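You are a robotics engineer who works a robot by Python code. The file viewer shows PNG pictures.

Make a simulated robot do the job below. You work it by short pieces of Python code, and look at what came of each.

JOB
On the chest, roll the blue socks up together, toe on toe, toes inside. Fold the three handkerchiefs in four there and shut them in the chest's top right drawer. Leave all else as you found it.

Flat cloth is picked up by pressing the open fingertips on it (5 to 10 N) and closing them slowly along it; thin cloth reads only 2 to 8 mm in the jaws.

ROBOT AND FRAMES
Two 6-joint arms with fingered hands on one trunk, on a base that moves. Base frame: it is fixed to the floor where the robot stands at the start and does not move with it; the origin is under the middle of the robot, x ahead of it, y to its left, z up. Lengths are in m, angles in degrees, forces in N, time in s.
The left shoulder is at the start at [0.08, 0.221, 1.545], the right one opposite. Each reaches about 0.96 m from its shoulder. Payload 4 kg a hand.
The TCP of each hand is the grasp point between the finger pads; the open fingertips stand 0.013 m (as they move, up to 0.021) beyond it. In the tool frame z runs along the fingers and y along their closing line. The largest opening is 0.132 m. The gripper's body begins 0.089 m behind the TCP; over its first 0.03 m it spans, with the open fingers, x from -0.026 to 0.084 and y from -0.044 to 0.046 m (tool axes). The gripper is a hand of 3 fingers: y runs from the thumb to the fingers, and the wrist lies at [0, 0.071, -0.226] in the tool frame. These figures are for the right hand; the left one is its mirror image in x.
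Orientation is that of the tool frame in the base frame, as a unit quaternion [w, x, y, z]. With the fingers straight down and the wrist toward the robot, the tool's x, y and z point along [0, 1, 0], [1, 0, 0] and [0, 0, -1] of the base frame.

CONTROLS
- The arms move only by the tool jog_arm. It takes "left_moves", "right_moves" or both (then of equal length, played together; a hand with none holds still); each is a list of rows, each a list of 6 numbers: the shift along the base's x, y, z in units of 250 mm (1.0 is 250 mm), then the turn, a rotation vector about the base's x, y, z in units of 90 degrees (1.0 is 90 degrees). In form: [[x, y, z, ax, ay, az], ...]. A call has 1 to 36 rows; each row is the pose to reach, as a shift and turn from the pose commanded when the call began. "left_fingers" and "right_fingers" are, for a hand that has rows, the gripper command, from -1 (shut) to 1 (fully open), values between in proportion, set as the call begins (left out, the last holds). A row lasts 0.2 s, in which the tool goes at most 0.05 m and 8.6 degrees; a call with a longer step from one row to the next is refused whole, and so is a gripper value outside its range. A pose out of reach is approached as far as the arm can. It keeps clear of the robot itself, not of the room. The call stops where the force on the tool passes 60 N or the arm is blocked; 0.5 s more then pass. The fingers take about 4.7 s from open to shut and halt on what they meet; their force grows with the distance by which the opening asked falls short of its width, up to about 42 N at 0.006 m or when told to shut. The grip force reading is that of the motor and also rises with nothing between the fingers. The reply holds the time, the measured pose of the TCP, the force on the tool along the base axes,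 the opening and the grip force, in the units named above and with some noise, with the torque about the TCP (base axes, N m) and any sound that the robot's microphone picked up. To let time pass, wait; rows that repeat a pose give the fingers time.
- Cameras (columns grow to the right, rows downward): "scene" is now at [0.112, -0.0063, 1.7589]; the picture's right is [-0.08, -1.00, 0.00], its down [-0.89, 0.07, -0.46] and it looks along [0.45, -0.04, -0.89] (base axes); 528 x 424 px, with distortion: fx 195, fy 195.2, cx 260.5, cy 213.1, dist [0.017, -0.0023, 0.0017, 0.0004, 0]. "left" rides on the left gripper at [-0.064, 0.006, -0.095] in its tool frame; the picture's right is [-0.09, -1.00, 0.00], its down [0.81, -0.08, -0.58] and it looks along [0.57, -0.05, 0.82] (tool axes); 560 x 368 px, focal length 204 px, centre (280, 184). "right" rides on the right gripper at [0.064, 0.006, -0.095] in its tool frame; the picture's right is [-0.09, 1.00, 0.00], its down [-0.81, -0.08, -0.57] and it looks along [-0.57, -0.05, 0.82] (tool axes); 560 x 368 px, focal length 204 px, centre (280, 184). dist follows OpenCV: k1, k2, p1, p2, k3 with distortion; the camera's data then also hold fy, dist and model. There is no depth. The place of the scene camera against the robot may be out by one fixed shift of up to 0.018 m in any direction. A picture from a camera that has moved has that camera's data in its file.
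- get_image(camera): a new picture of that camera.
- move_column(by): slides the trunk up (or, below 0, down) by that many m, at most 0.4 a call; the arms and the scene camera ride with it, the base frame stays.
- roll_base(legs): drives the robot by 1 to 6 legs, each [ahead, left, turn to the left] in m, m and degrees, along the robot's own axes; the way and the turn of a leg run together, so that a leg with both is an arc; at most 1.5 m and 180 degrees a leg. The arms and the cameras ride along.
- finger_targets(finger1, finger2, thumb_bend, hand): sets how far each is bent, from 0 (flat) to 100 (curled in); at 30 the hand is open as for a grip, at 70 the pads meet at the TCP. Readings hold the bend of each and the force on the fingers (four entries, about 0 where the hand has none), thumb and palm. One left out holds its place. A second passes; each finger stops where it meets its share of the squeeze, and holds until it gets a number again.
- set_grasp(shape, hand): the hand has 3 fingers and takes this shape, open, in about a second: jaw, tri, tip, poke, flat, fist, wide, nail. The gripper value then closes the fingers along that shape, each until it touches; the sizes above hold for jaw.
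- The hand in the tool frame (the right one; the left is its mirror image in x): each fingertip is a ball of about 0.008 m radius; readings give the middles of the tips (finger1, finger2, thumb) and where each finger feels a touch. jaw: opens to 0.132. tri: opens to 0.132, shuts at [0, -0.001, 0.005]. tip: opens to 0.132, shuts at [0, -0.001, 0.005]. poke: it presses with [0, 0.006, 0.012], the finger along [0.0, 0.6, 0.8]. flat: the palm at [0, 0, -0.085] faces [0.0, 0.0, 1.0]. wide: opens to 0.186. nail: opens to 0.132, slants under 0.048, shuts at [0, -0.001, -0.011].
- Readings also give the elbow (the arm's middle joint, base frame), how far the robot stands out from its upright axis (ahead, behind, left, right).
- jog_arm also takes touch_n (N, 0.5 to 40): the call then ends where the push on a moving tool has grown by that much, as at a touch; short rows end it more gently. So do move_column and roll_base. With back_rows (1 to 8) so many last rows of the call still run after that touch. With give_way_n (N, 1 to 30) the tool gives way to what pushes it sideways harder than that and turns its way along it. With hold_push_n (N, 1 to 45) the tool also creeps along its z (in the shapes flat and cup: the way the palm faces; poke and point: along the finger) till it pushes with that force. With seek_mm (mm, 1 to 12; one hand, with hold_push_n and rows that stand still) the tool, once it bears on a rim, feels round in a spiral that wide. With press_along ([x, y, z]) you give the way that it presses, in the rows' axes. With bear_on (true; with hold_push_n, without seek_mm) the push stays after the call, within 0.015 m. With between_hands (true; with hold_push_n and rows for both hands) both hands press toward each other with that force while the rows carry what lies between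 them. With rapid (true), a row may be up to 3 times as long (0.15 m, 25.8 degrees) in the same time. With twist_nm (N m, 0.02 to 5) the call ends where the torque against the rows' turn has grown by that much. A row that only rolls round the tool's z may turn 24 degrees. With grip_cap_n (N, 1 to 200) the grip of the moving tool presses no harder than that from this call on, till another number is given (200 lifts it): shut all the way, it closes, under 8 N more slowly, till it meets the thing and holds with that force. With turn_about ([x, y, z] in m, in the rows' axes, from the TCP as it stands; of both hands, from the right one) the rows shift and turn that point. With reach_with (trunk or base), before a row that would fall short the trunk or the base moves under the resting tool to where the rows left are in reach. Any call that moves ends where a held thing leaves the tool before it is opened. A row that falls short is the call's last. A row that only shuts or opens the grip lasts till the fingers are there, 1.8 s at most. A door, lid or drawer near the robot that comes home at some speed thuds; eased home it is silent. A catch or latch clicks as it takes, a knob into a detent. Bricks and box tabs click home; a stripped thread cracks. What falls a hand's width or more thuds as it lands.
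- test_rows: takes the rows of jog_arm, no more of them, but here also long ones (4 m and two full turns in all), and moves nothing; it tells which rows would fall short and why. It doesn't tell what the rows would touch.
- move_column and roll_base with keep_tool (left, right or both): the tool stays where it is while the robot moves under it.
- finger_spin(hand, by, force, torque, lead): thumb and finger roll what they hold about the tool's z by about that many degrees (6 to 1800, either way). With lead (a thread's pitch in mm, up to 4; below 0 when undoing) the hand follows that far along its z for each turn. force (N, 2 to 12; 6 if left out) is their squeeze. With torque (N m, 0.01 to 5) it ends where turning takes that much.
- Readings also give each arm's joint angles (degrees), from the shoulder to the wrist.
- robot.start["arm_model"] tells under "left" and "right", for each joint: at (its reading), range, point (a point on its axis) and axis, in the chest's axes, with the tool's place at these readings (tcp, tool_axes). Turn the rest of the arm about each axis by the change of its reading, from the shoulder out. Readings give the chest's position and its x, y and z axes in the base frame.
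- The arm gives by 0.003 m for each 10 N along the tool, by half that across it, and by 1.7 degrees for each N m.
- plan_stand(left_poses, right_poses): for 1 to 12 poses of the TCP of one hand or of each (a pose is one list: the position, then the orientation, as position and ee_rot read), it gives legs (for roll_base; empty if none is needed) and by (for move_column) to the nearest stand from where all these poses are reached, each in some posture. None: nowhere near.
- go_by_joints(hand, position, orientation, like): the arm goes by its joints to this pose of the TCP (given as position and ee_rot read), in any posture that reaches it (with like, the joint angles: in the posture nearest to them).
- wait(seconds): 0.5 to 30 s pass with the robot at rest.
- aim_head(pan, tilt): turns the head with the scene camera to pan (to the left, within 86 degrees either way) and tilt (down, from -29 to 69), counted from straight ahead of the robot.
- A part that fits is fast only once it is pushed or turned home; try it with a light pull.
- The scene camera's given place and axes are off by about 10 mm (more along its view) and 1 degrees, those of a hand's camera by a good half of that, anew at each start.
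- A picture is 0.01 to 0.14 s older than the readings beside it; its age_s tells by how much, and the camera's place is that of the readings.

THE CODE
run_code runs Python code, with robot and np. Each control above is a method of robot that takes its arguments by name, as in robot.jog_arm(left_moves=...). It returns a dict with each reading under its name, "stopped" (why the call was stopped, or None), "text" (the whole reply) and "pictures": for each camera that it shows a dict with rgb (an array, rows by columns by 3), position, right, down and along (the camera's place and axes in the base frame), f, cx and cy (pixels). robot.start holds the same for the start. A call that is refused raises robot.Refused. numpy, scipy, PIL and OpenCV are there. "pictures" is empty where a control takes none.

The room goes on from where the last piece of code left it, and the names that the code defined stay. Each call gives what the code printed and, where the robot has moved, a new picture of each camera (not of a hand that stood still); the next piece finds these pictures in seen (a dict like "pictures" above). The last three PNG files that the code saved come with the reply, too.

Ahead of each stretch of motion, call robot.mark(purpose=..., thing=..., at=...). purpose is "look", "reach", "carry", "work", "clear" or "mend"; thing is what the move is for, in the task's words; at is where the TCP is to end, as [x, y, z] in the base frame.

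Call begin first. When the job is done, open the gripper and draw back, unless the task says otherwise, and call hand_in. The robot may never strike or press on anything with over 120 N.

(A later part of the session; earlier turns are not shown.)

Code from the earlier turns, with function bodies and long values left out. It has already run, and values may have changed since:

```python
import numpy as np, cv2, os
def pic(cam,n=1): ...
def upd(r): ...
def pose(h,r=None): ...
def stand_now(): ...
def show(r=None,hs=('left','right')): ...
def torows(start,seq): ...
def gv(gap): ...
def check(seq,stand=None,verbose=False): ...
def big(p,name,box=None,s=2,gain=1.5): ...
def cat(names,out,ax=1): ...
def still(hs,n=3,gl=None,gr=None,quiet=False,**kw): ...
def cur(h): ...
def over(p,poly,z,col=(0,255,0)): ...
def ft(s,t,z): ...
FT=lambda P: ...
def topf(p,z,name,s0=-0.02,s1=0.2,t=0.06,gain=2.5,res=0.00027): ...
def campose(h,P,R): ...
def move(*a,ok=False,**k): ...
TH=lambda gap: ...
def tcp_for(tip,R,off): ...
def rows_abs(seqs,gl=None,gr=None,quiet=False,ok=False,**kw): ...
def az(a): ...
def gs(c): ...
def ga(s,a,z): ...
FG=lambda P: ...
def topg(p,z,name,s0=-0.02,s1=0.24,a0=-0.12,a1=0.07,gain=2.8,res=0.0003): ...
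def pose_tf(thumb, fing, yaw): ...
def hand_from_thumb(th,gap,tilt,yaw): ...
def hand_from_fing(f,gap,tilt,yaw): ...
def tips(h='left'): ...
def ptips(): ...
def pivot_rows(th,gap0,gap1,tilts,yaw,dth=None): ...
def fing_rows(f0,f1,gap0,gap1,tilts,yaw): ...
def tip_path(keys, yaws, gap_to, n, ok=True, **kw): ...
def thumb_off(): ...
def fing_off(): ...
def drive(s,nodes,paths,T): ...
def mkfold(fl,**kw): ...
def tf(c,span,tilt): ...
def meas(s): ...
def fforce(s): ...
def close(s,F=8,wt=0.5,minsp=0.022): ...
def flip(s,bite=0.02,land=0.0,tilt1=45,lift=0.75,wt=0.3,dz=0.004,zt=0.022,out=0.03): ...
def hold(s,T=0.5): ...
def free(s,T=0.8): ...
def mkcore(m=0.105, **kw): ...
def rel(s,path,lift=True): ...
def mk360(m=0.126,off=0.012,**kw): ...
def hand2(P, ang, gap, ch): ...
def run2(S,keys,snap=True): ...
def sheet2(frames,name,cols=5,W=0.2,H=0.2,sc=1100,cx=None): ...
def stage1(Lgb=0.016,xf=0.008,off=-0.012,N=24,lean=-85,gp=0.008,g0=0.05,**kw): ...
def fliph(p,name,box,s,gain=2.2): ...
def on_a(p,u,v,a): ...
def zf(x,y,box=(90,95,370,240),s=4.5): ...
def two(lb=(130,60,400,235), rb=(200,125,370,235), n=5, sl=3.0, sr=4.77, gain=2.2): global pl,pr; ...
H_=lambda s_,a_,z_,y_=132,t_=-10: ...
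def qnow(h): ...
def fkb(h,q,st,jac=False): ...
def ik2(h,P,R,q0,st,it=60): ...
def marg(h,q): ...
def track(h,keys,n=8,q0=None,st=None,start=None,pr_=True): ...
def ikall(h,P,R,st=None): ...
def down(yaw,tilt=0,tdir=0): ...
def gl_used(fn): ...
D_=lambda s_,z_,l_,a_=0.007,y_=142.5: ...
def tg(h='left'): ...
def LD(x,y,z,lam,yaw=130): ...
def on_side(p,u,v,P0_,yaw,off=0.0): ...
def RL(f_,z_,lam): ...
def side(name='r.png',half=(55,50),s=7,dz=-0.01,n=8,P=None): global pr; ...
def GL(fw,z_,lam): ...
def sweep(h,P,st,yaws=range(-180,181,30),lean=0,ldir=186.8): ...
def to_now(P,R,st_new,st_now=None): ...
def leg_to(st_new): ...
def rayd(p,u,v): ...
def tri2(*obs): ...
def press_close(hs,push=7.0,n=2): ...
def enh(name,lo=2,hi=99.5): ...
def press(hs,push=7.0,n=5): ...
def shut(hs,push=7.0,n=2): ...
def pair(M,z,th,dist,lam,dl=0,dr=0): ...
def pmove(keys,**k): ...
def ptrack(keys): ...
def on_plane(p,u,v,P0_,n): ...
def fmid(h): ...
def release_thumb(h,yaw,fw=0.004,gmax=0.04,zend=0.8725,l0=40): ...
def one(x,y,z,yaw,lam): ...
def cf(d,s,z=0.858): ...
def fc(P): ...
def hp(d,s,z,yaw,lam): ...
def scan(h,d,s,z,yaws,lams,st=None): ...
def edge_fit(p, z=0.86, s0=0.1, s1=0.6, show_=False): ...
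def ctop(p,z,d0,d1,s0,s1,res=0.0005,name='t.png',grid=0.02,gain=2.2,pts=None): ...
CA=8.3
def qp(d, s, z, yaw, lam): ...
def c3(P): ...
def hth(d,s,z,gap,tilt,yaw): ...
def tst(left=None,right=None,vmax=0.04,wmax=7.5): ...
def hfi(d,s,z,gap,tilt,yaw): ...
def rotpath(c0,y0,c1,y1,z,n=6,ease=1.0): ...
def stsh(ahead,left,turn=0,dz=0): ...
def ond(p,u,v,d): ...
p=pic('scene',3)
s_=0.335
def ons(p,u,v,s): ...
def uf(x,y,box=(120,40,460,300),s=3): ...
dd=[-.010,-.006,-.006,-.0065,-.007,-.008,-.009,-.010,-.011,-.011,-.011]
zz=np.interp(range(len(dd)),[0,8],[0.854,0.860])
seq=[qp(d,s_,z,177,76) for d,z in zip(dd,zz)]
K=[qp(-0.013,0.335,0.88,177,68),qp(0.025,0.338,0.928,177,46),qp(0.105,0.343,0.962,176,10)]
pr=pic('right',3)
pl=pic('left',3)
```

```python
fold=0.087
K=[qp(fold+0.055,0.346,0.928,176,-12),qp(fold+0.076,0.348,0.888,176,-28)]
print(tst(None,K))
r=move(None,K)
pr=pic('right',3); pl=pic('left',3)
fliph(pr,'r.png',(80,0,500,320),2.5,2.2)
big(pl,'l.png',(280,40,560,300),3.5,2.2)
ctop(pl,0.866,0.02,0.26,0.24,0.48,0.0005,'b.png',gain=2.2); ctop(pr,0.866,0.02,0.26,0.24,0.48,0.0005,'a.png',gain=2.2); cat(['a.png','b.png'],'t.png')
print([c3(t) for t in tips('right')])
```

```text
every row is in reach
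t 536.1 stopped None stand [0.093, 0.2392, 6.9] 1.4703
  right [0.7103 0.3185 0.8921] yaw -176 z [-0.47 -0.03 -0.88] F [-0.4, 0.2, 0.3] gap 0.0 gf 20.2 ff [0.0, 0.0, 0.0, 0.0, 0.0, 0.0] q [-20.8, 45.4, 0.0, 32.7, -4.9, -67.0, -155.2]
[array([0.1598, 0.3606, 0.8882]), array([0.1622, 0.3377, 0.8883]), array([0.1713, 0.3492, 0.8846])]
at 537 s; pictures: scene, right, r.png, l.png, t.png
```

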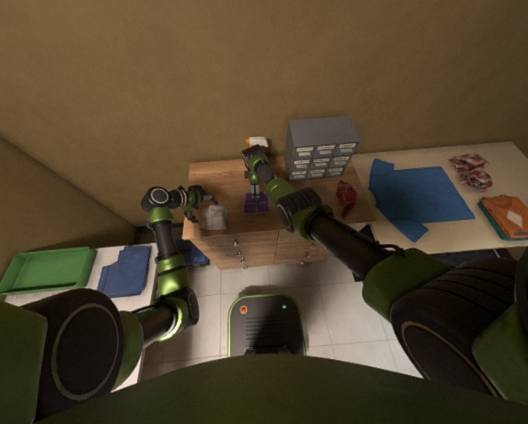

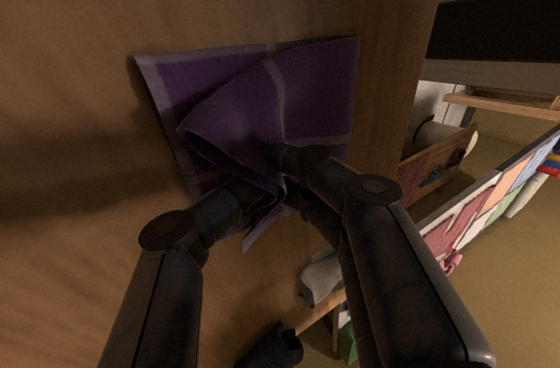

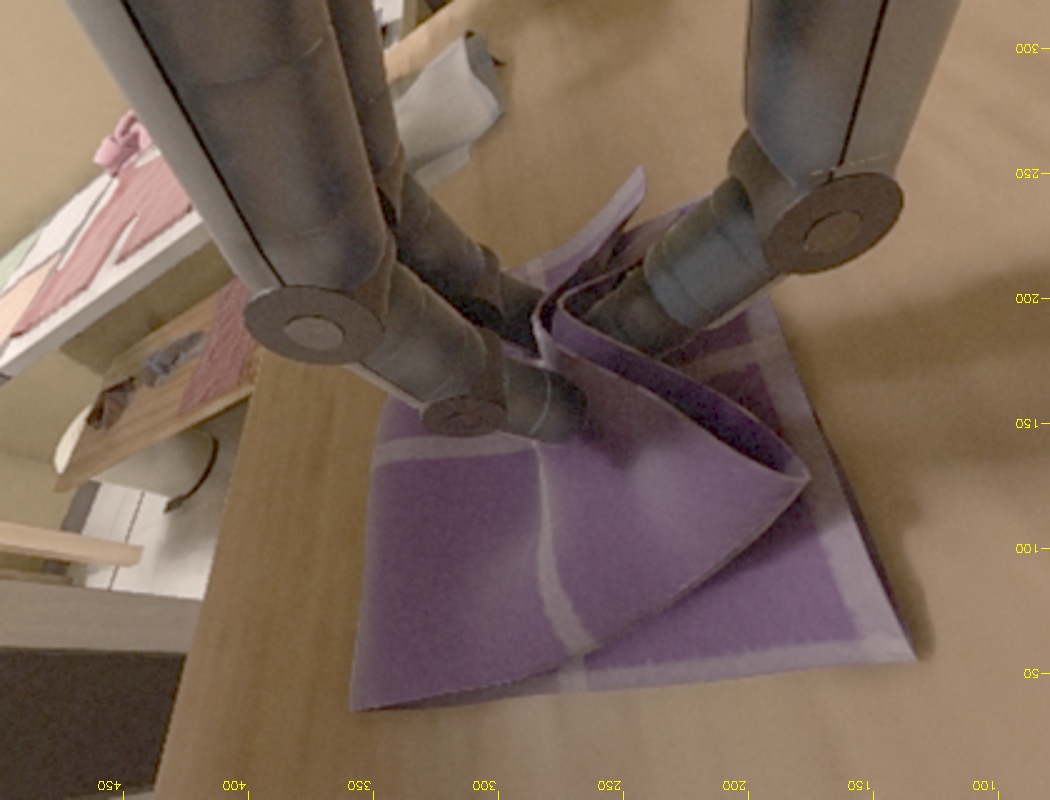

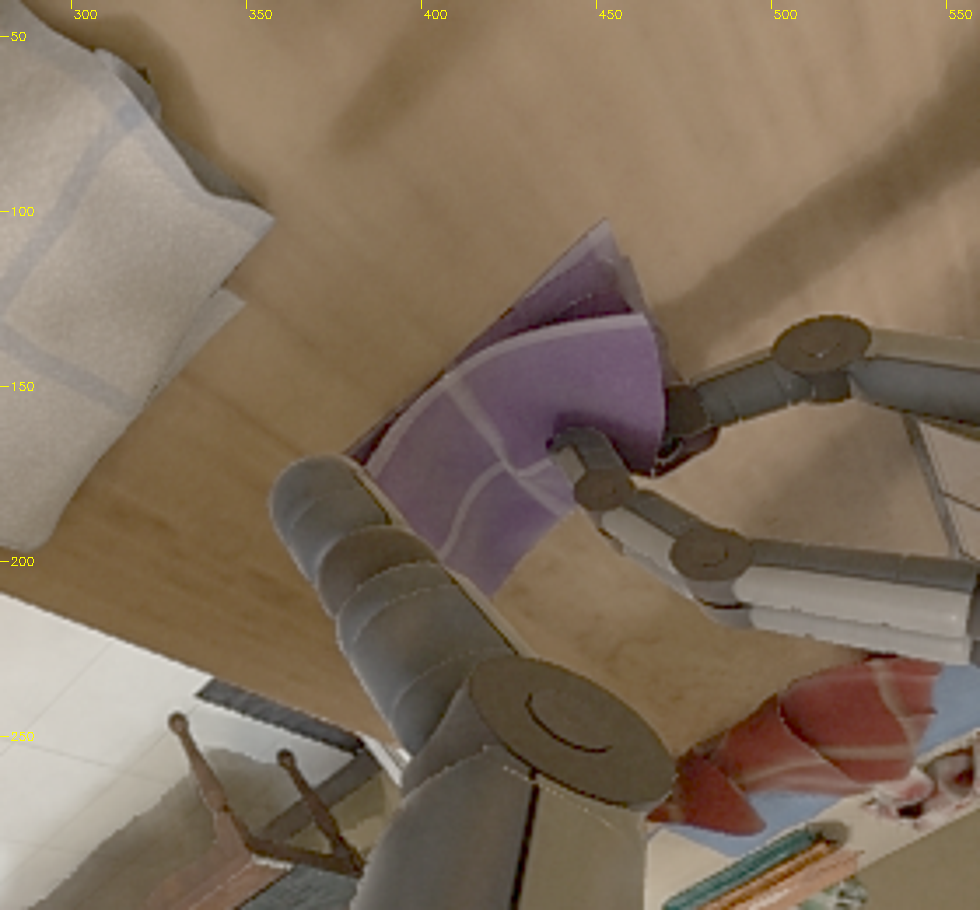

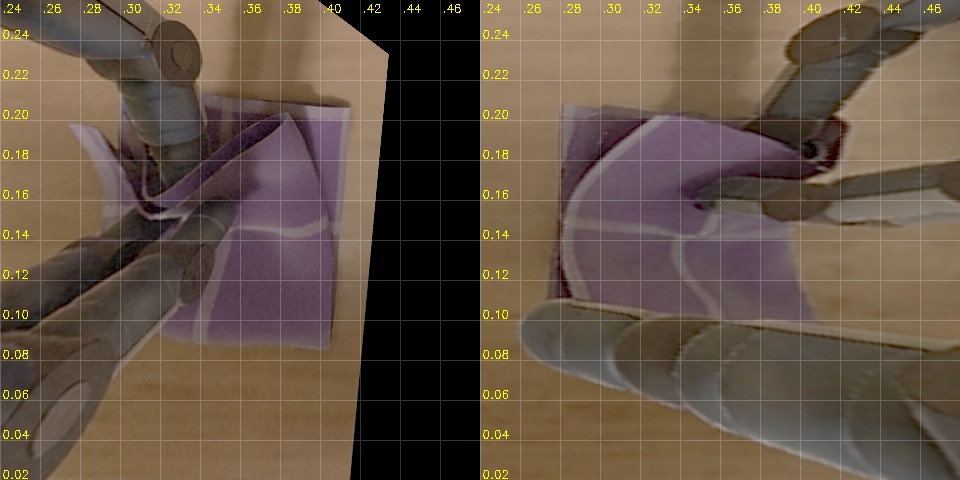

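```python
f0=c3(fmid('right')); print(f0)
ds=[0.001,0.003,0.007,0.013,0.021,0.030,0.039,0.046]
zs=[0.887,0.885,0.884,0.8835,0.8835,0.884,0.886,0.895]
tl=[24,19,13,7,1,-4,-8,-10]
seq=[hfi(f0[0]+a,f0[1]+a*0.07,z,min(0.025,0.0056*(i+1)),t,176) for i,(a,z,t) in enumerate(zip(ds,zs,tl))]
seq+=[hfi(f0[0]+0.048,f0[1]+0.004,0.92,0.025,-10,176),hfi(f0[0]+0.04,f0[1]+0.004,0.95,0.025,-8,174)]
print(robot.test_rows(right_moves=torows(cur('right'),seq))['text'][:200])
robot.mark(purpose='clear',thing='purple handkerchief',at=[float(v) for v in seq[-1][0]])
r=rows_abs({'right':seq},gr=0.025)
pr=pic('right',3); pl=pic('left',3)
fliph(pr,'r.png',(80,0,500,320),2.5,2.2)
big(pl,'l.png',(280,40,560,300),3.5,2.2)
ctop(pl,0.866,0.02,0.26,0.24,0.48,0.0005,'b.png',gain=2.2); ctop(pr,0.866,0.02,0.26,0.24,0.48,0.0005,'a.png',gain=2.2); cat(['a.png','b.png'],'t.png')
```

```text
[0.161  0.3492 0.8883]
every row is in reach
right fingertips at the last pose, as now bent (base frame): [[0.765, 0.308, 0.953], [0.764, 0.332, 0.953], [0.775, 0.32, 0.955]]
t 541.4 stopped None stand [0.093, 0.2392, 6.9] 1.4703
  right [0.7653 0.3196 0.9576] yaw -177 z [ 0.14  0.01 -0.99] F [-0.2, -0.2, -0.3] gap 0.0255 gf 0.2 ff [0.0, 0.0, 0.0, 0.1, 0.1, 0.0] q [-24.6, 25.5, 0.0, 74.9, -24.7, -58.7, -146.2]
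at 542 s; pictures: scene, right, r.png, l.png, t.png
```

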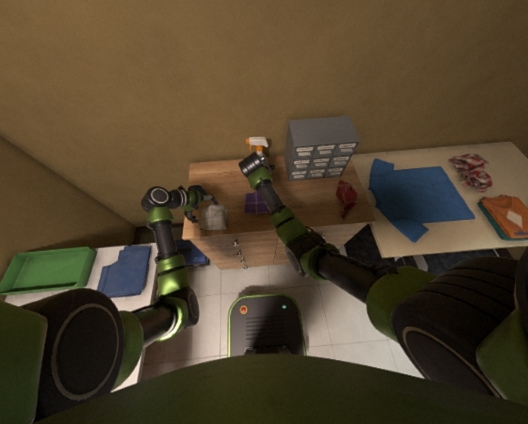

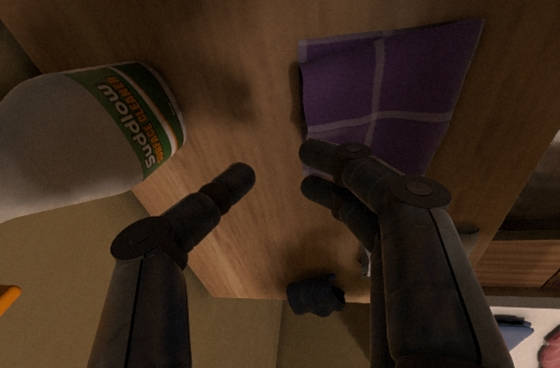

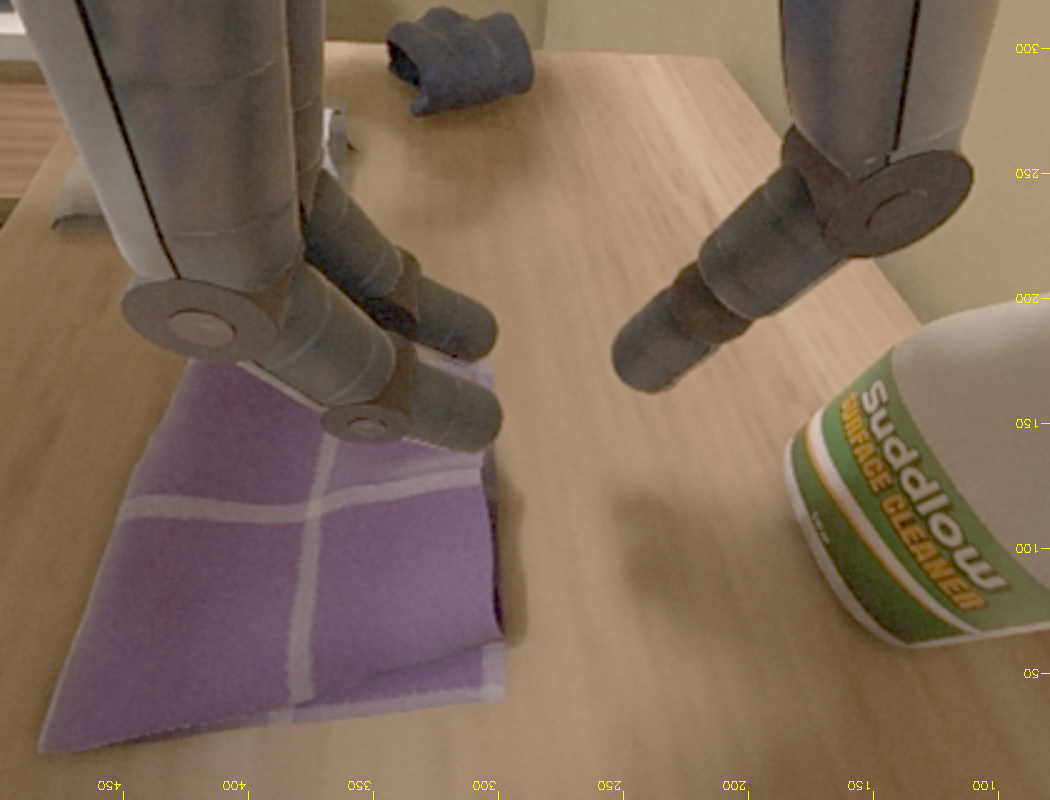

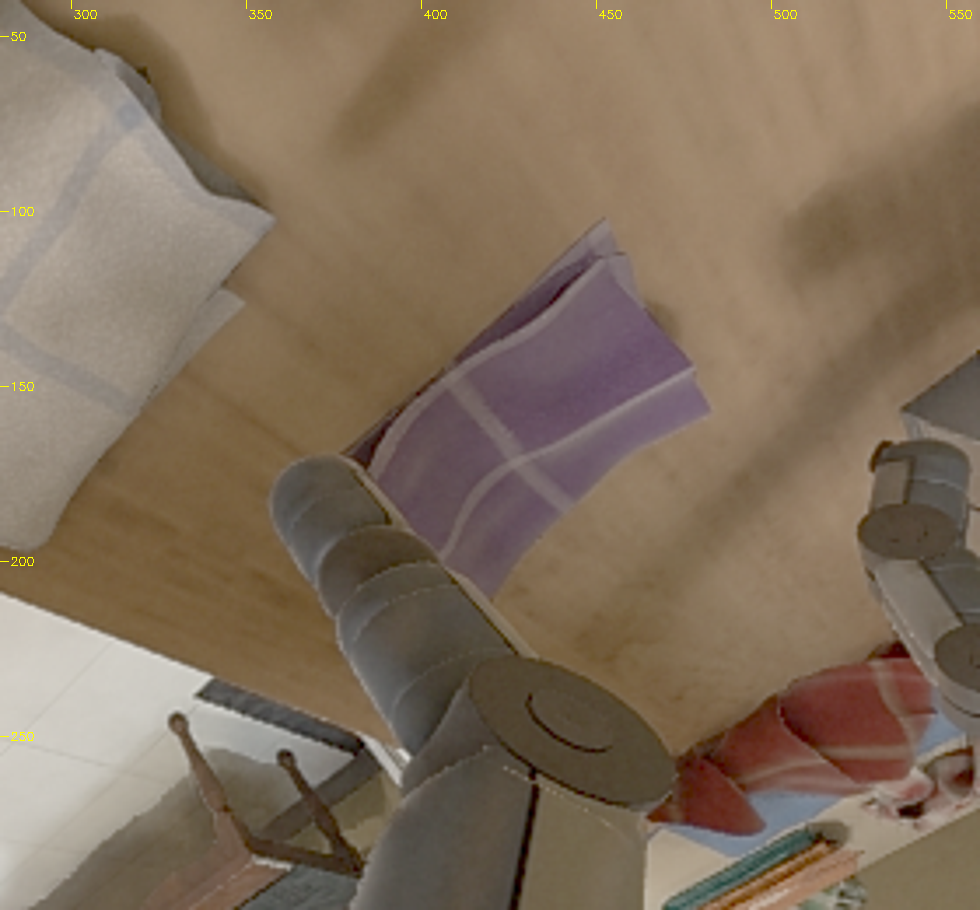

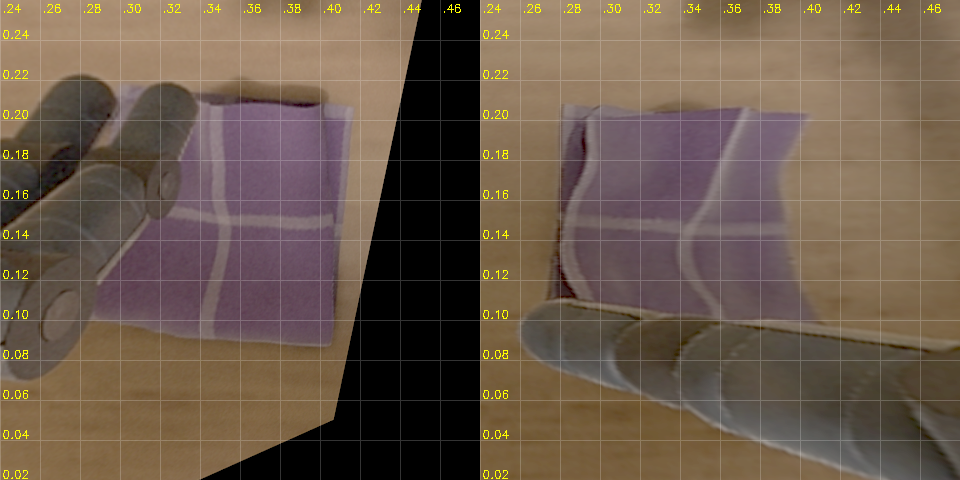

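```python
K=[hp(0.15,0.42,0.985,172,8),hp(0.11,0.62,0.995,170,6),hp(0.115,0.795,0.985,170,4)]
print(tst(None,K,0.045))
robot.mark(purpose='reach',thing='red handkerchief',at=[float(v) for v in K[-1][0]])
r=move(None,K,gr=0.09,vmax=0.045)
pr=pic('right',4); red1=pr
big(pr,'r.png',(80,0,500,260),2.6,2.2)
ctop(pr,0.872,-0.02,0.28,0.68,0.90,0.0004,'a.png',gain=2.2)
p=pic('scene',4); ctop(p,0.872,-0.02,0.28,0.68,0.90,0.0004,'b.png',gain=2.0); cat(['a.png','b.png'],'t.png')
```

```text
right hand would fall short: row 7, 8, 9, 10, 11, 12 (row 7: joint 6 at its end (1 is at the shoulder); short by 0.013 m and 0.0 degrees; another post
t 546.4 stopped None stand [0.093, 0.2392, 6.9] 1.4703
  right [0.6948 0.0725 0.9947] yaw 178 z [ 0.1  -0.   -0.99] F [0.0, 0.3, 0.0] gap 0.0913 gf 0.1 ff [0.0, 0.0, 0.0, 0.1, 0.0, 0.1] q [0.8, 5.5, 0.0, 109.9, -5.9, -69.7, -172.4]
  * right hand out of reach, approached as far as the arm can: row 7 (row 7: joint 6 at its end (1 is at the shoulder); short by 0.013 m and 0.0 degrees)
Traceback (most recent call last):
  File "code236", line 4, in <module>
    r=move(None,K,gr=0.09,vmax=0.045)
  File "code30", line 6, in move
    CMD.clear(); raise RuntimeError('fell short: '+[l for l in r['text'].split('\n') if 'out of reach' in l][0])
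                 ^^^^^^^^^^^^^^^^^^^^^^^^^^^^^^^^^^^^^^^^^^^^^^^^^^^^^^^^^^^^^^^^^^^^^^^^^^^^^^^^^^^^^^^^^^^^^^^
RuntimeError: fell short: right hand out of reach, approached as far as the arm can: row 7 (row 7: joint 6 at its end (1 is at the shoulder); short by 0.013 m and 0.0 degrees)
at 546 s; pictures: scene, right
```

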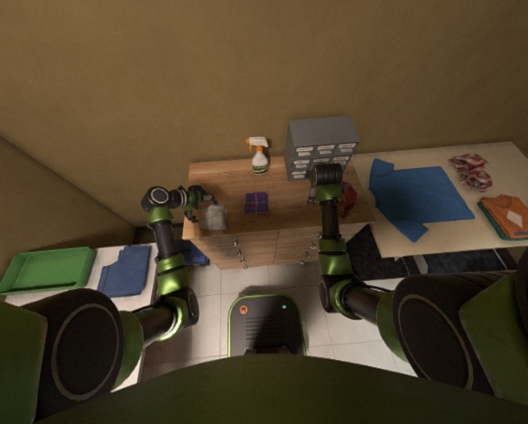

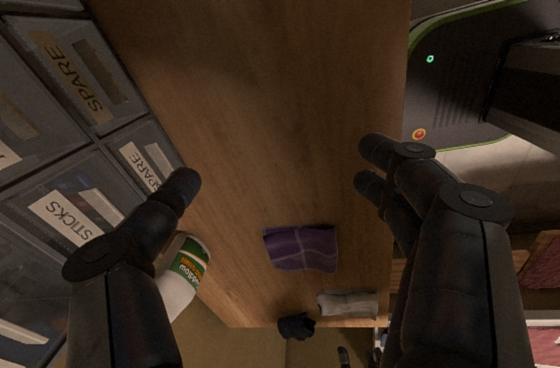

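```python
print(c3(pose('right')[0]))
scan('right',0.115,0.795,0.985,range(0,360,30),[0,15])
scan('right',0.115,0.795,0.885,range(0,360,30),[0])
scan('right',0.115,0.45,0.875,range(0,360,30),[0])
scan('left',0.215,0.195,0.875,range(30,200,20),[0])
scan('left',0.15,0.35,0.875,range(30,200,20),[0])
scan('left',0.15,0.60,0.875,range(30,200,20),[0])
print(robot.start['arm_model']['right'])
```

```text
[0.1138 0.5901 0.9947]
right d 0.115 s 0.795 z 0.985
  lam 0 0:[21 39 57 -19 -133 -31]m-18 | 30:[18 35 65 -35 -123 -63]m-8 | 60:[16 29 74 -41 -108 -90]m6 | 90:[17 23 84 -37 -92 -115]m22 | 120:[19 18 91 -24 -78 -142]m29 | 150:[23 16 94 -3 -71 -174]m-2 | 180:[27 17 92 18 -75 151]m20 | 210:[30 21 86 34 -87 123]m27 | 240:[31 27 77 41 -103 97]m11 | 270:[30 33 67 38 -119 72]m-4 | 300:[27 38 59 25 -130 41]m-15 | 330:[24 40 55 3 -135 5]m-20
  lam 15 0:none | 30:[14 43 45 -45 -124 -60]m-9 | 60:[11 31 67 -55 -109 -87]m5 | 90:[11 20 84 -53 -88 -109]m26 | 120:[14 11 96 -37 -67 -135]m36 | 150:[22 7 102 -5 -55 -173]m-1 | 180:[31 9 99 29 -62 144]m27 | 210:[36 17 88 49 -82 116]m32 | 240:[37 27 72 56 -103 94]m11 | 270:[34 39 52 50 -120 69]m-5 | 300:[30 54 25 29 -127 35]m-12 | 330:none
right d 0.115 s 0.795 z 0.885
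  lam 0 0:[21 44 31 -15 -113 -23]m1 | 30:[18 37 44 -31 -107 -52]m7 | 60:[16 29 57 -39 -95 -79]m19 | 90:[17 22 69 -38 -79 -105]m35 | 120:[19 17 76 -26 -63 -135]m36 | 150:[23 14 80 -4 -55 -173]m-1 | 180:[27 16 78 21 -60 145]m26 | 210:[30 20 71 36 -74 113]m40 | 240:[31 27 61 39 -91 87]m23 | 270:[30 34 48 34 -104 60]m10 | 300:[27 42 35 20 -112 32]m2 | 330:[24 47 25 2 -113 4]m1
right d 0.115 s 0.45 z 0.875
  lam 0 0:[-12 33 48 8 -122 12]m-7 | 30:[-15 33 49 -11 -121 -18]m-6 | 60:[-19 29 56 -28 -114 -47]m0 | 90:[-21 23 65 -38 -102 -74]m12 | 120:[-21 16 75 -39 -85 -99]m29 | 150:[-19 11 82 -31 -68 -126]m45 | 180:[-15 8 86 -10 -56 -162]m9 | 210:[-11 8 86 15 -58 155]m16 | 240:[-7 12 81 33 -71 121]m43 | 270:[-5 18 73 39 -88 94]m26 | 300:[-6 24 64 37 -104 69]m10 | 330:[-8 30 54 25 -116 42]m-1
left d 0.215 s 0.195 z 0.875
  lam 0 30:none | 50:none | 70:[0 44 30 37 -89 65]m25 | 90:[0 36 45 40 -82 84]m32 | 110:[0 30 55 38 -72 103]m42 | 130:[-1 25 62 32 -62 123]m48 | 150:[-3 23 66 19 -54 148]m23 | 170:[-5 21 68 2 -50 176]m-4 | 190:[-8 22 67 -15 -52 -154]m17
left d 0.15 s 0.35 z 0.875
  lam 0 30:[-17 46 25 29 -99 46]m15 | 50:[-16 38 41 36 -95 65]m19 | 70:[-15 32 51 40 -87 83]m27 | 90:[-15 26 60 39 -77 101]m37 | 110:[-17 22 67 33 -66 121]m48 | 130:[-19 19 71 22 -57 144]m27 | 150:[-21 18 73 5 -52 171]m0 | 170:[-24 18 72 -12 -53 -159]m12 | 190:[-27 20 69 -27 -60 -134]m37
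left d 0.15 s 0.6 z 0.875
  lam 0 30:none | 50:none | 70:none | 90:none | 110:none | 130:none | 150:none | 170:none | 190:none
{'at': [-1.66, 11.88, 0.0, 62.56, 1.16, -114.33, 1.72], 'range': [[-107.0, 107.0], [-66.0, 124.0], [0.0, 0.0], [2.0, 147.0], [-164.0, 164.0], [-115.0, 115.0], [-172.0, 172.0]], 'point': [[0.0765, -0.2206, 0.1039], [0.0768, -0.2206, 0.0003], [0.1002, -0.22, -0.1097], [0.1918, -0.2174, -0.3586], [0.2872, -0.2146, -0.4243], [0.5113, -0.2081, -0.4862], [0.4665, -0.2081, -0.54]], 'axis': [[0.0021, -0.0001, -1.0], [0.0289, -0.9996, 0.0002], [0.0, 0.0, 0.0], [0.0289, -0.9996, 0.0002], [0.9635, 0.0278, -0.2662], [0.0235, -0.9995, -0.0193], [-0.6399, -0.0002, -0.7685]], 'slides': [False, False, False, False, False, False, False], 'tcp': [0.4414, -0.2081, -0.7121], 'tool_axes': [[-0.0004, 1.0, 0.0001], [1.0, 0.0004, 0.0038], [0.0038, 0.0001, -1.0]]}
at 546 s; pictures: none, as the robot has not moved
```

```python
def go(left=None,right=None,vmax=0.04,**k):
    t=tst(left,right,vmax,k.get('wmax',7.5))
    if 'short' in t: raise RuntimeError('test: '+t)
    return move(left,right,vmax=vmax,**k)
K=[hp(0.115,0.70,0.99,146,4),hp(0.125,0.80,0.985,132,2)]
robot.mark(purpose='reach',thing='red handkerchief',at=[float(v) for v in K[-1][0]])
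r=go(None,K,0.045)
pr=pic('right',4); red1=pr
big(pr,'r.png',(80,0,500,260),2.6,2.2)
ctop(pr,0.872,-0.02,0.28,0.68,0.90,0.0004,'a.png',gain=2.2)
p=pic('scene',4); ctop(p,0.872,-0.02,0.28,0.68,0.90,0.0004,'b.png',gain=2.0); cat(['a.png','b.png'],'t.png')
```

```text
t 549.1 stopped None stand [0.093, 0.2392, 6.9] 1.4703
  right [ 0.7362 -0.1341  0.9846] yaw 141 z [ 0.03 -0.02 -1.  ] F [-0.3, 0.0, -0.2] gap 0.0913 gf 0.1 ff [0.1, 0.0, 0.0, 0.1, 0.0, 0.0] q [20.8, 17.7, 0.0, 92.8, -17.6, -72.0, -154.8]
at 550 s; pictures: scene, right, r.png, t.png
```

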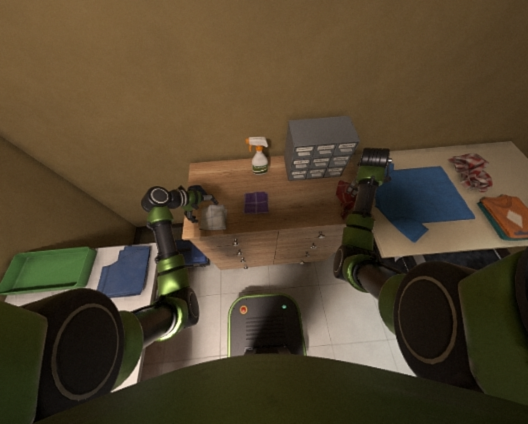

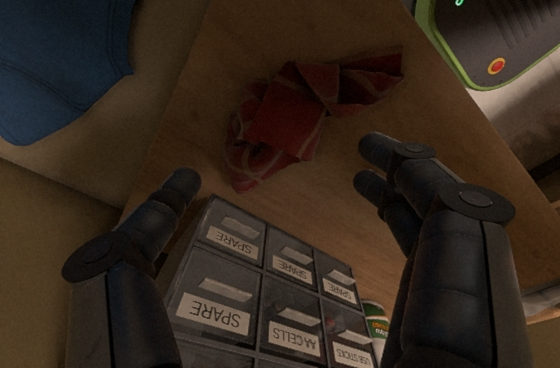

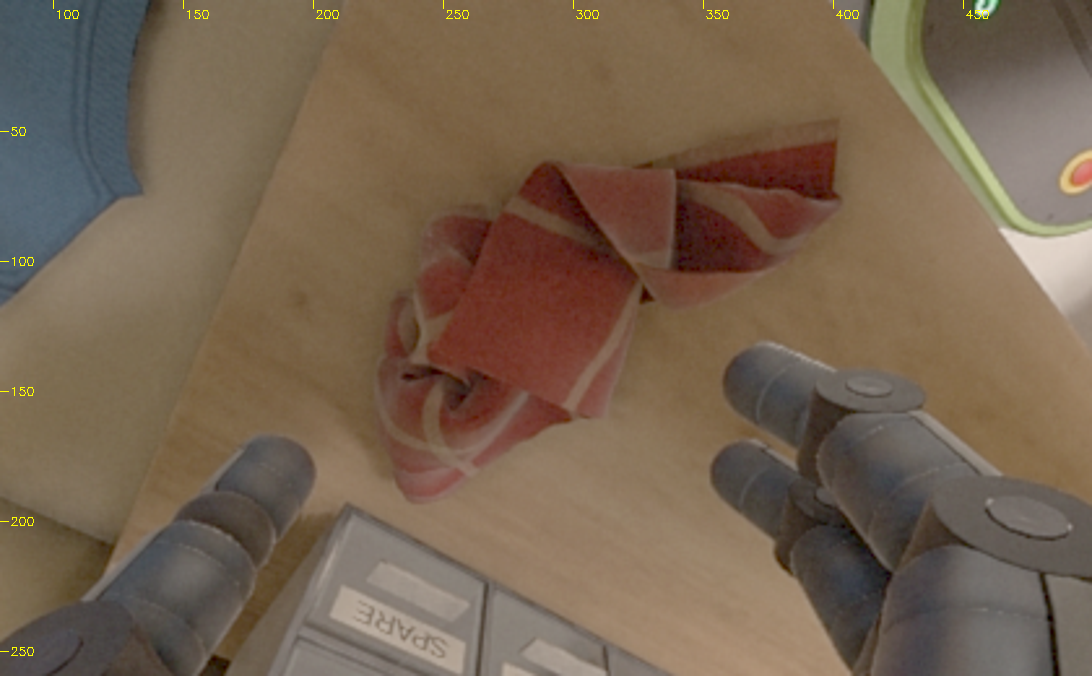

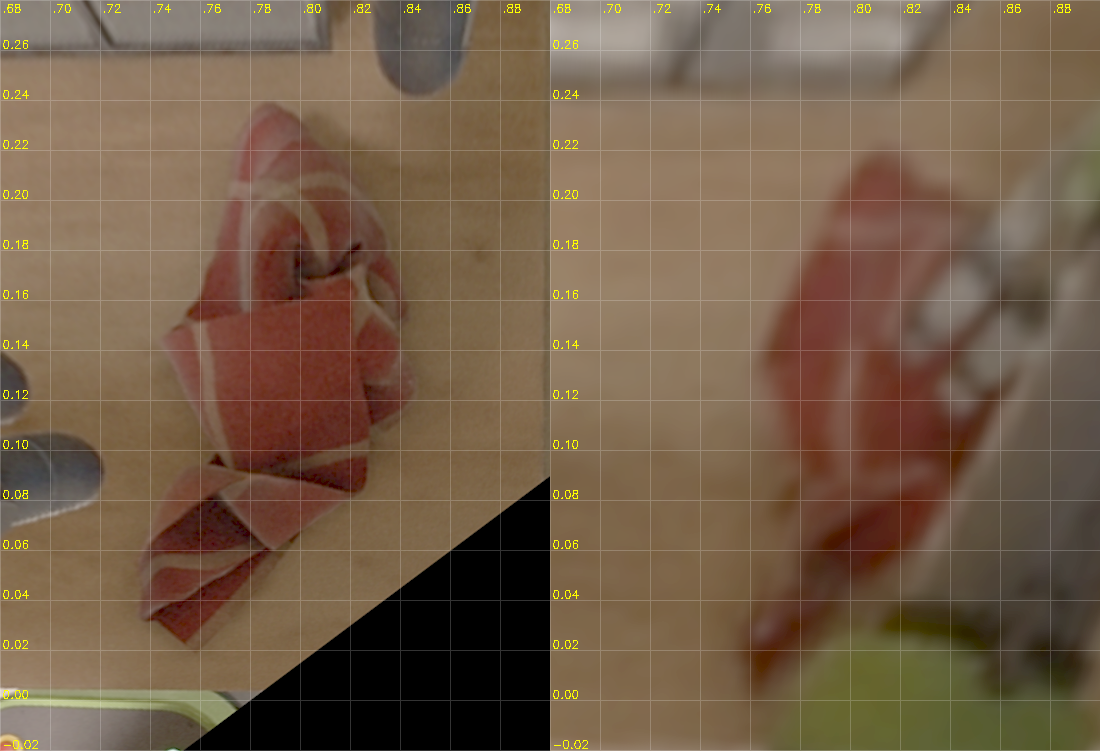

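```python
pr=pic('right',10); red1=pr
big(pr,'r.png',(210,30,415,205),6,2.0); enh('r.png',1,99.8)
ctop(pr,0.872,0.0,0.25,0.71,0.87,0.00025,'t.png',gain=2.0); enh('t.png',1,99.0)
```

```text
at 553 s; pictures: r.png, t.png
```

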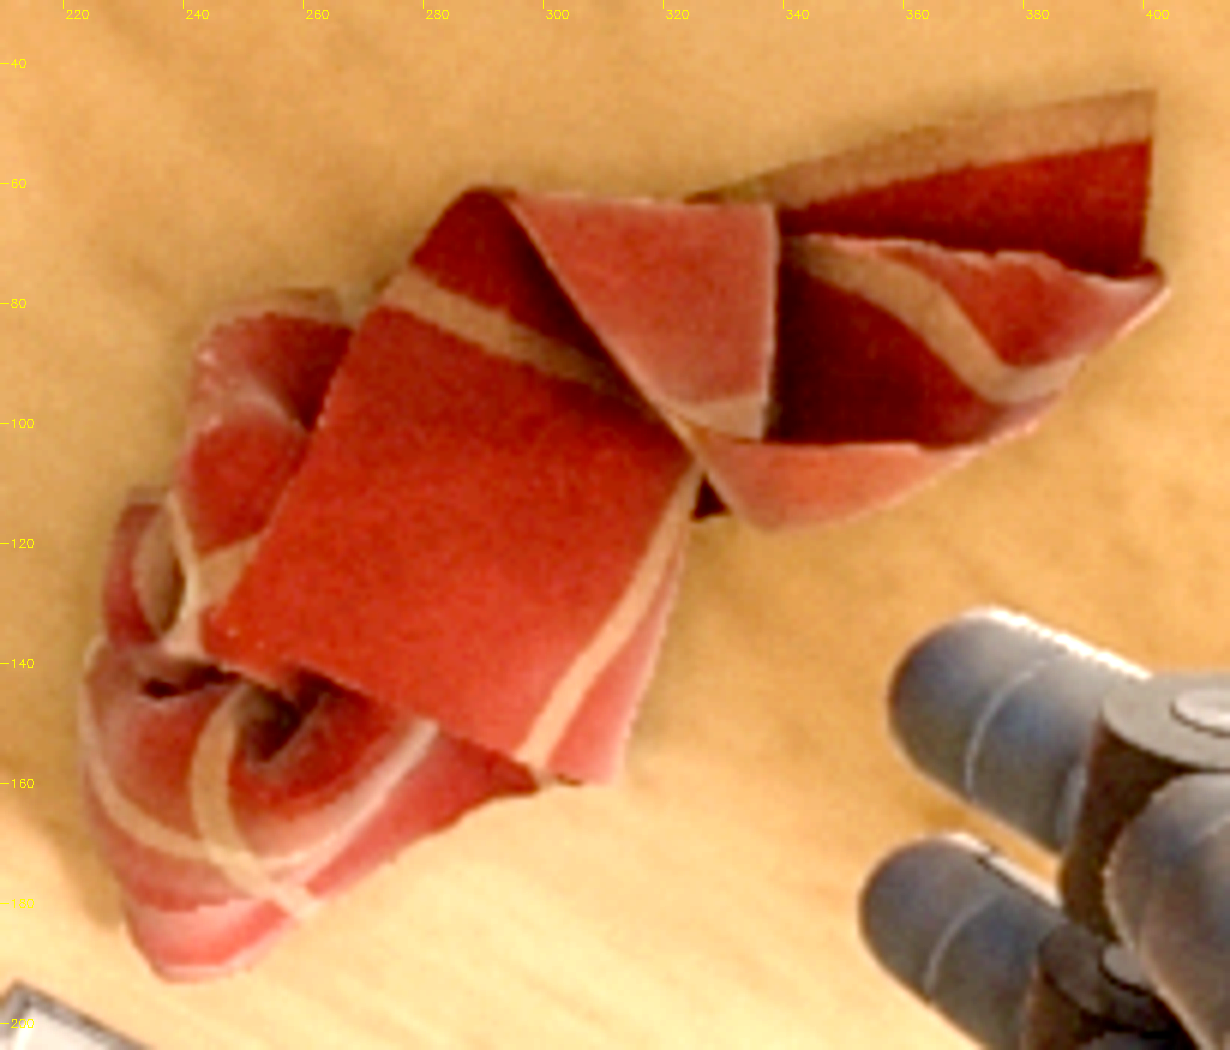

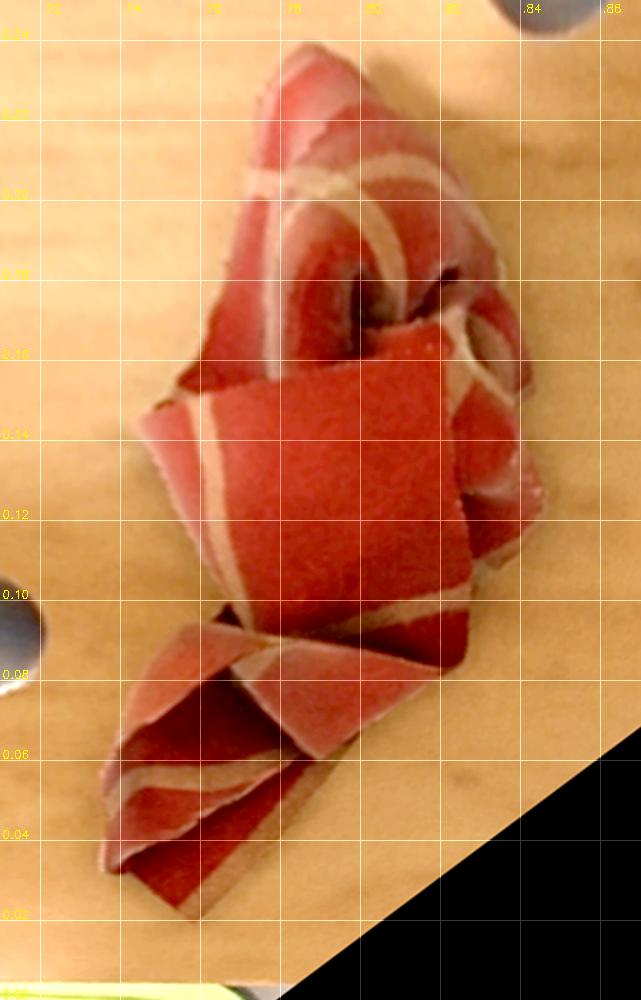

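```python
scan('left',0.285,0.205,0.878,[120,132,145],[0])
L=[hp(0.11,0.22,0.955,124,6),hp(0.146,0.335,0.93,128,0),hp(0.148,0.349,0.884,128,0)]
R_=[hp(0.135,0.798,0.955,134,0),hp(0.1415,0.797,0.925,135,0),hp(0.1415,0.797,0.895,135,0)]
print(tst(L,R_,0.035))
L2=[hp(0.19,0.275,0.879,130,0),hp(0.235,0.228,0.879,131,0),hp(0.285,0.21,0.879,132,0)]
R2=[hp(0.135,0.68,0.885,147,0),hp(0.12,0.56,0.885,160,0),hp(0.092,0.447,0.885,173,0)]
print(tst(L+L2,R_+R2,0.045))
```

```text
left d 0.285 s 0.205 z 0.878
  lam 0 120:[0 49 19 42 -53 101]m17 | 132:[-1 43 32 35 -50 118]m30 | 145:[-3 39 39 26 -46 136]m35
every row is in reach
every row is in reach
at 555 s; pictures: scene
```

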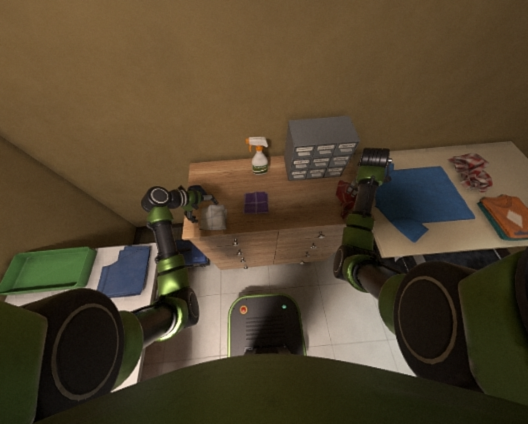

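```python
robot.mark(purpose='reach',thing='purple handkerchief (left hand) and red handkerchief (right hand)',at=[float(v) for v in R_[-1][0]])
r=go(L,R_,0.035,gl=0.085,gr=0.05)
press(['left','right'],4.5,4); show()
pr=pic('right',3); pl=pic('left',3)
big(pr,'r.png',(60,0,560,300),2.2,2.2); big(pl,'l.png',(30,0,530,300),2.2,2.2)
print([c3(t) for t in tips('right')],[c3(t) for t in tips('left')])
```

```text
t 558.4 stopped None stand [0.093, 0.2392, 6.9] 1.4703
  left [0.6934 0.3164 0.8838] yaw 136 z [-0.  0. -1.] F [-0.7, 0.4, -0.1] gap 0.0843 gf 0.1 ff [0.1, 0.0, 0.1, 0.1, 0.0, 0.0] q [-18.9, 19.1, 0.0, 74.4, 23.0, -60.1, 142.6]
  right [ 0.7523 -0.1277  0.8941] yaw 143 z [ 0.  0. -1.] F [-0.1, -0.4, 0.0] gap 0.0496 gf 0.2 ff [0.1, 0.0, 0.0, 0.1, 0.0, 0.1] q [20.3, 19.3, 0.0, 75.9, -17.3, -58.4, -152.5]
pressed {'left': (0.877, 4.4), 'right': (0.8768, 2.3)}
t 562.0 stopped None stand [0.093, 0.2392, 6.9] 1.4704
  left [0.6934 0.3168 0.877 ] yaw 136 z [-0.01  0.   -1.  ] F [0.5, 0.2, 4.4] gap 0.084 gf 0.1 ff [0.0, 0.0, 0.0, 0.0, 0.1, 0.1] q [-18.9, 19.4, 0.0, 72.8, 23.1, -59.2, 142.2]
  right [ 0.7525 -0.1274  0.8768] yaw 143 z [ 0.  0. -1.] F [0.2, 0.0, 2.3] gap 0.0496 gf 0.1 ff [0.0, 0.0, 0.0, 0.0, 0.0, 0.0] q [20.3, 19.5, 0.0, 72.6, -17.8, -55.6, -151.4]
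[array([0.1102, 0.7821, 0.8714]), array([0.1272, 0.7644, 0.8719]), array([0.1662, 0.8206, 0.873 ])] [array([0.1267, 0.3021, 0.8725]), array([0.1076, 0.3163, 0.8724]), array([0.1788, 0.3887, 0.8729])]
at 562 s; pictures: scene, right, left, r.png, l.png
```

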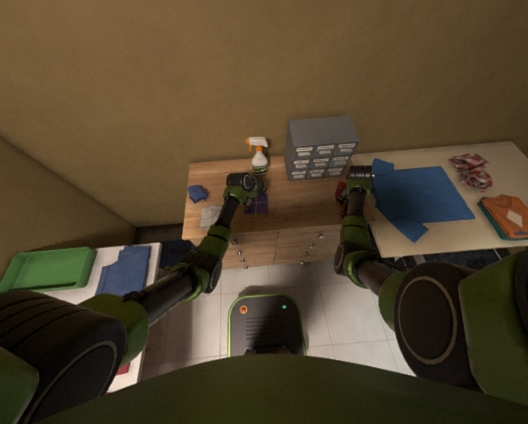

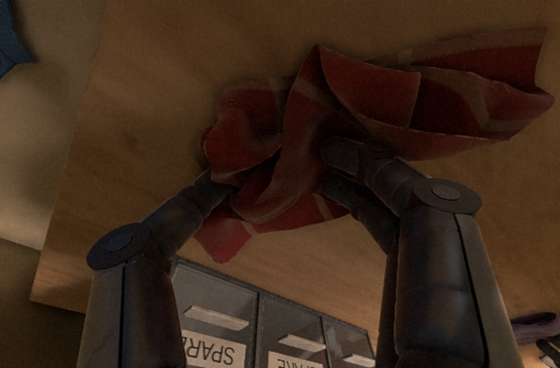

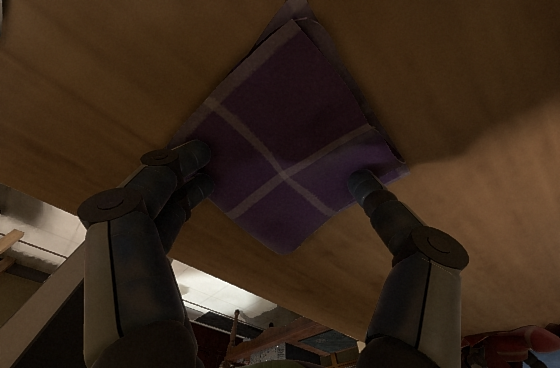

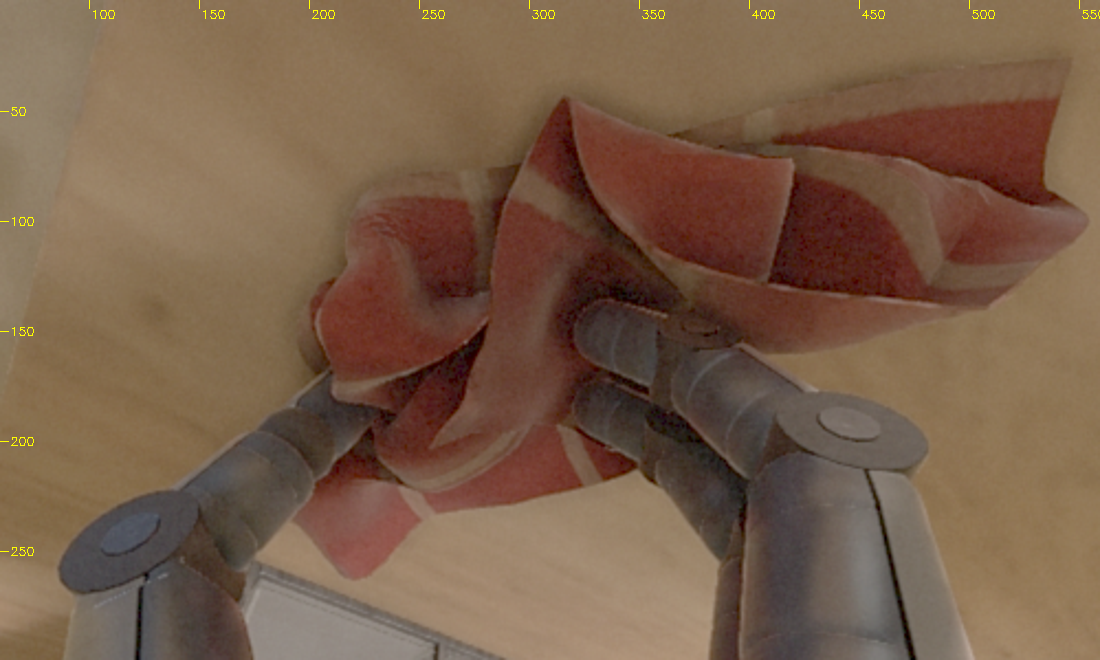

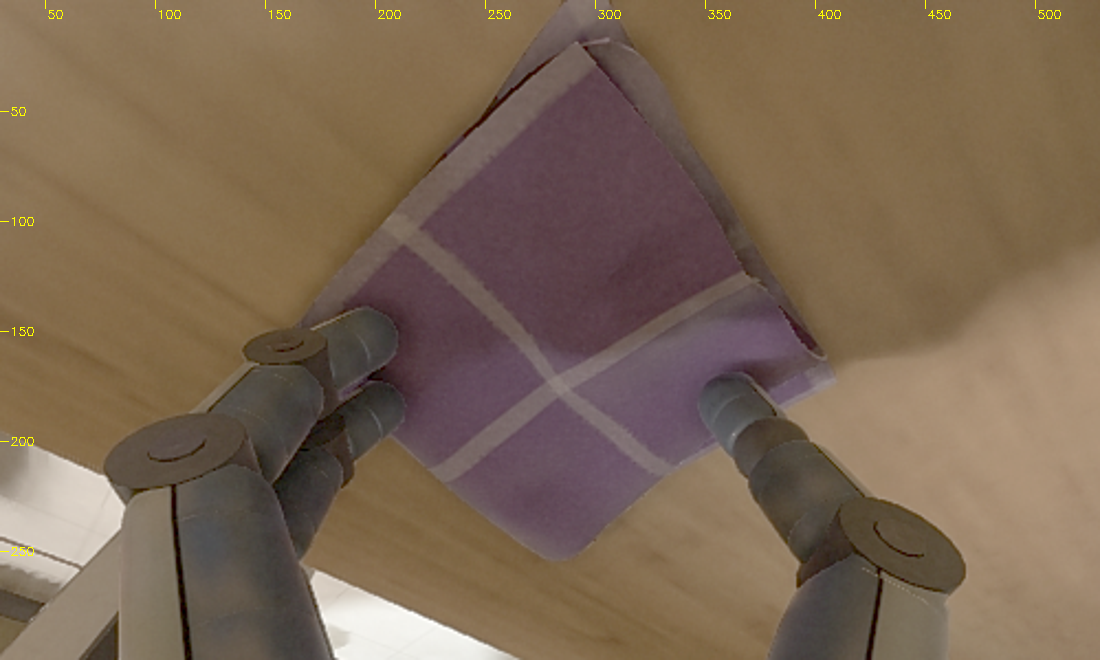

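```python
zl=cur('left')[0][2]; zr=cur('right')[0][2]-0.0008; print(zl,zr)
L2=[hp(0.197,0.29,zl,130,0),hp(0.242,0.242,zl,131,0),hp(0.285,0.21,zl,132,0)]
R2=[hp(0.135,0.68,zr,147,0),hp(0.12,0.56,zr,160,0),hp(0.094,0.447,zr,172,0)]
robot.mark(purpose='carry',thing='purple handkerchief (left hand) and red handkerchief (right hand)',at=[float(v) for v in R2[-1][0]])
r=go(L2,R2,0.02,hold_push_n=4.5)
pr=pic('right',3); pl=pic('left',3)
big(pr,'r.png',(60,0,560,300),2.2,2.2); big(pl,'l.png',(30,0,530,300),2.2,2.2)
ctop(pr,0.864,-0.06,0.22,0.32,0.58,0.0004,'t.png',gain=2.2)
print([c3(t) for t in tips('right')],[c3(t) for t in tips('left')])
```

```text
0.8757550398543158 0.876
t 566.7 stopped None stand [0.093, 0.2392, 6.9] 1.4704
  left [0.8089 0.4735 0.8774] yaw 140 z [ 0. -0. -1.] F [-1.8, -1.4, 4.4] gap 0.084 gf 0.1 ff [0.0, 0.0, 0.1, 0.1, 0.1, 0.1] q [-2.3, 42.4, 0.0, 34.3, 35.2, -51.4, 119.4]
  right [0.6545 0.212  0.8761] yaw -180 z [-0. -0. -1.] F [0.4, -1.9, 5.2] gap 0.0501 gf 0.0 ff [0.1, 0.1, 0.0, 0.1, 0.1, 0.0] q [-18.5, 5.9, 0.0, 90.7, -18.4, -60.7, -150.9]
[array([0.0597, 0.4528, 0.8709]), array([0.0631, 0.4297, 0.8713]), array([0.128 , 0.4514, 0.8722])] [array([0.2605, 0.1653, 0.8725]), array([0.2426, 0.1801, 0.8729]), array([0.3185, 0.248 , 0.8738])]
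at 567 s; pictures: scene, right, left, r.png, l.png, t.png
```

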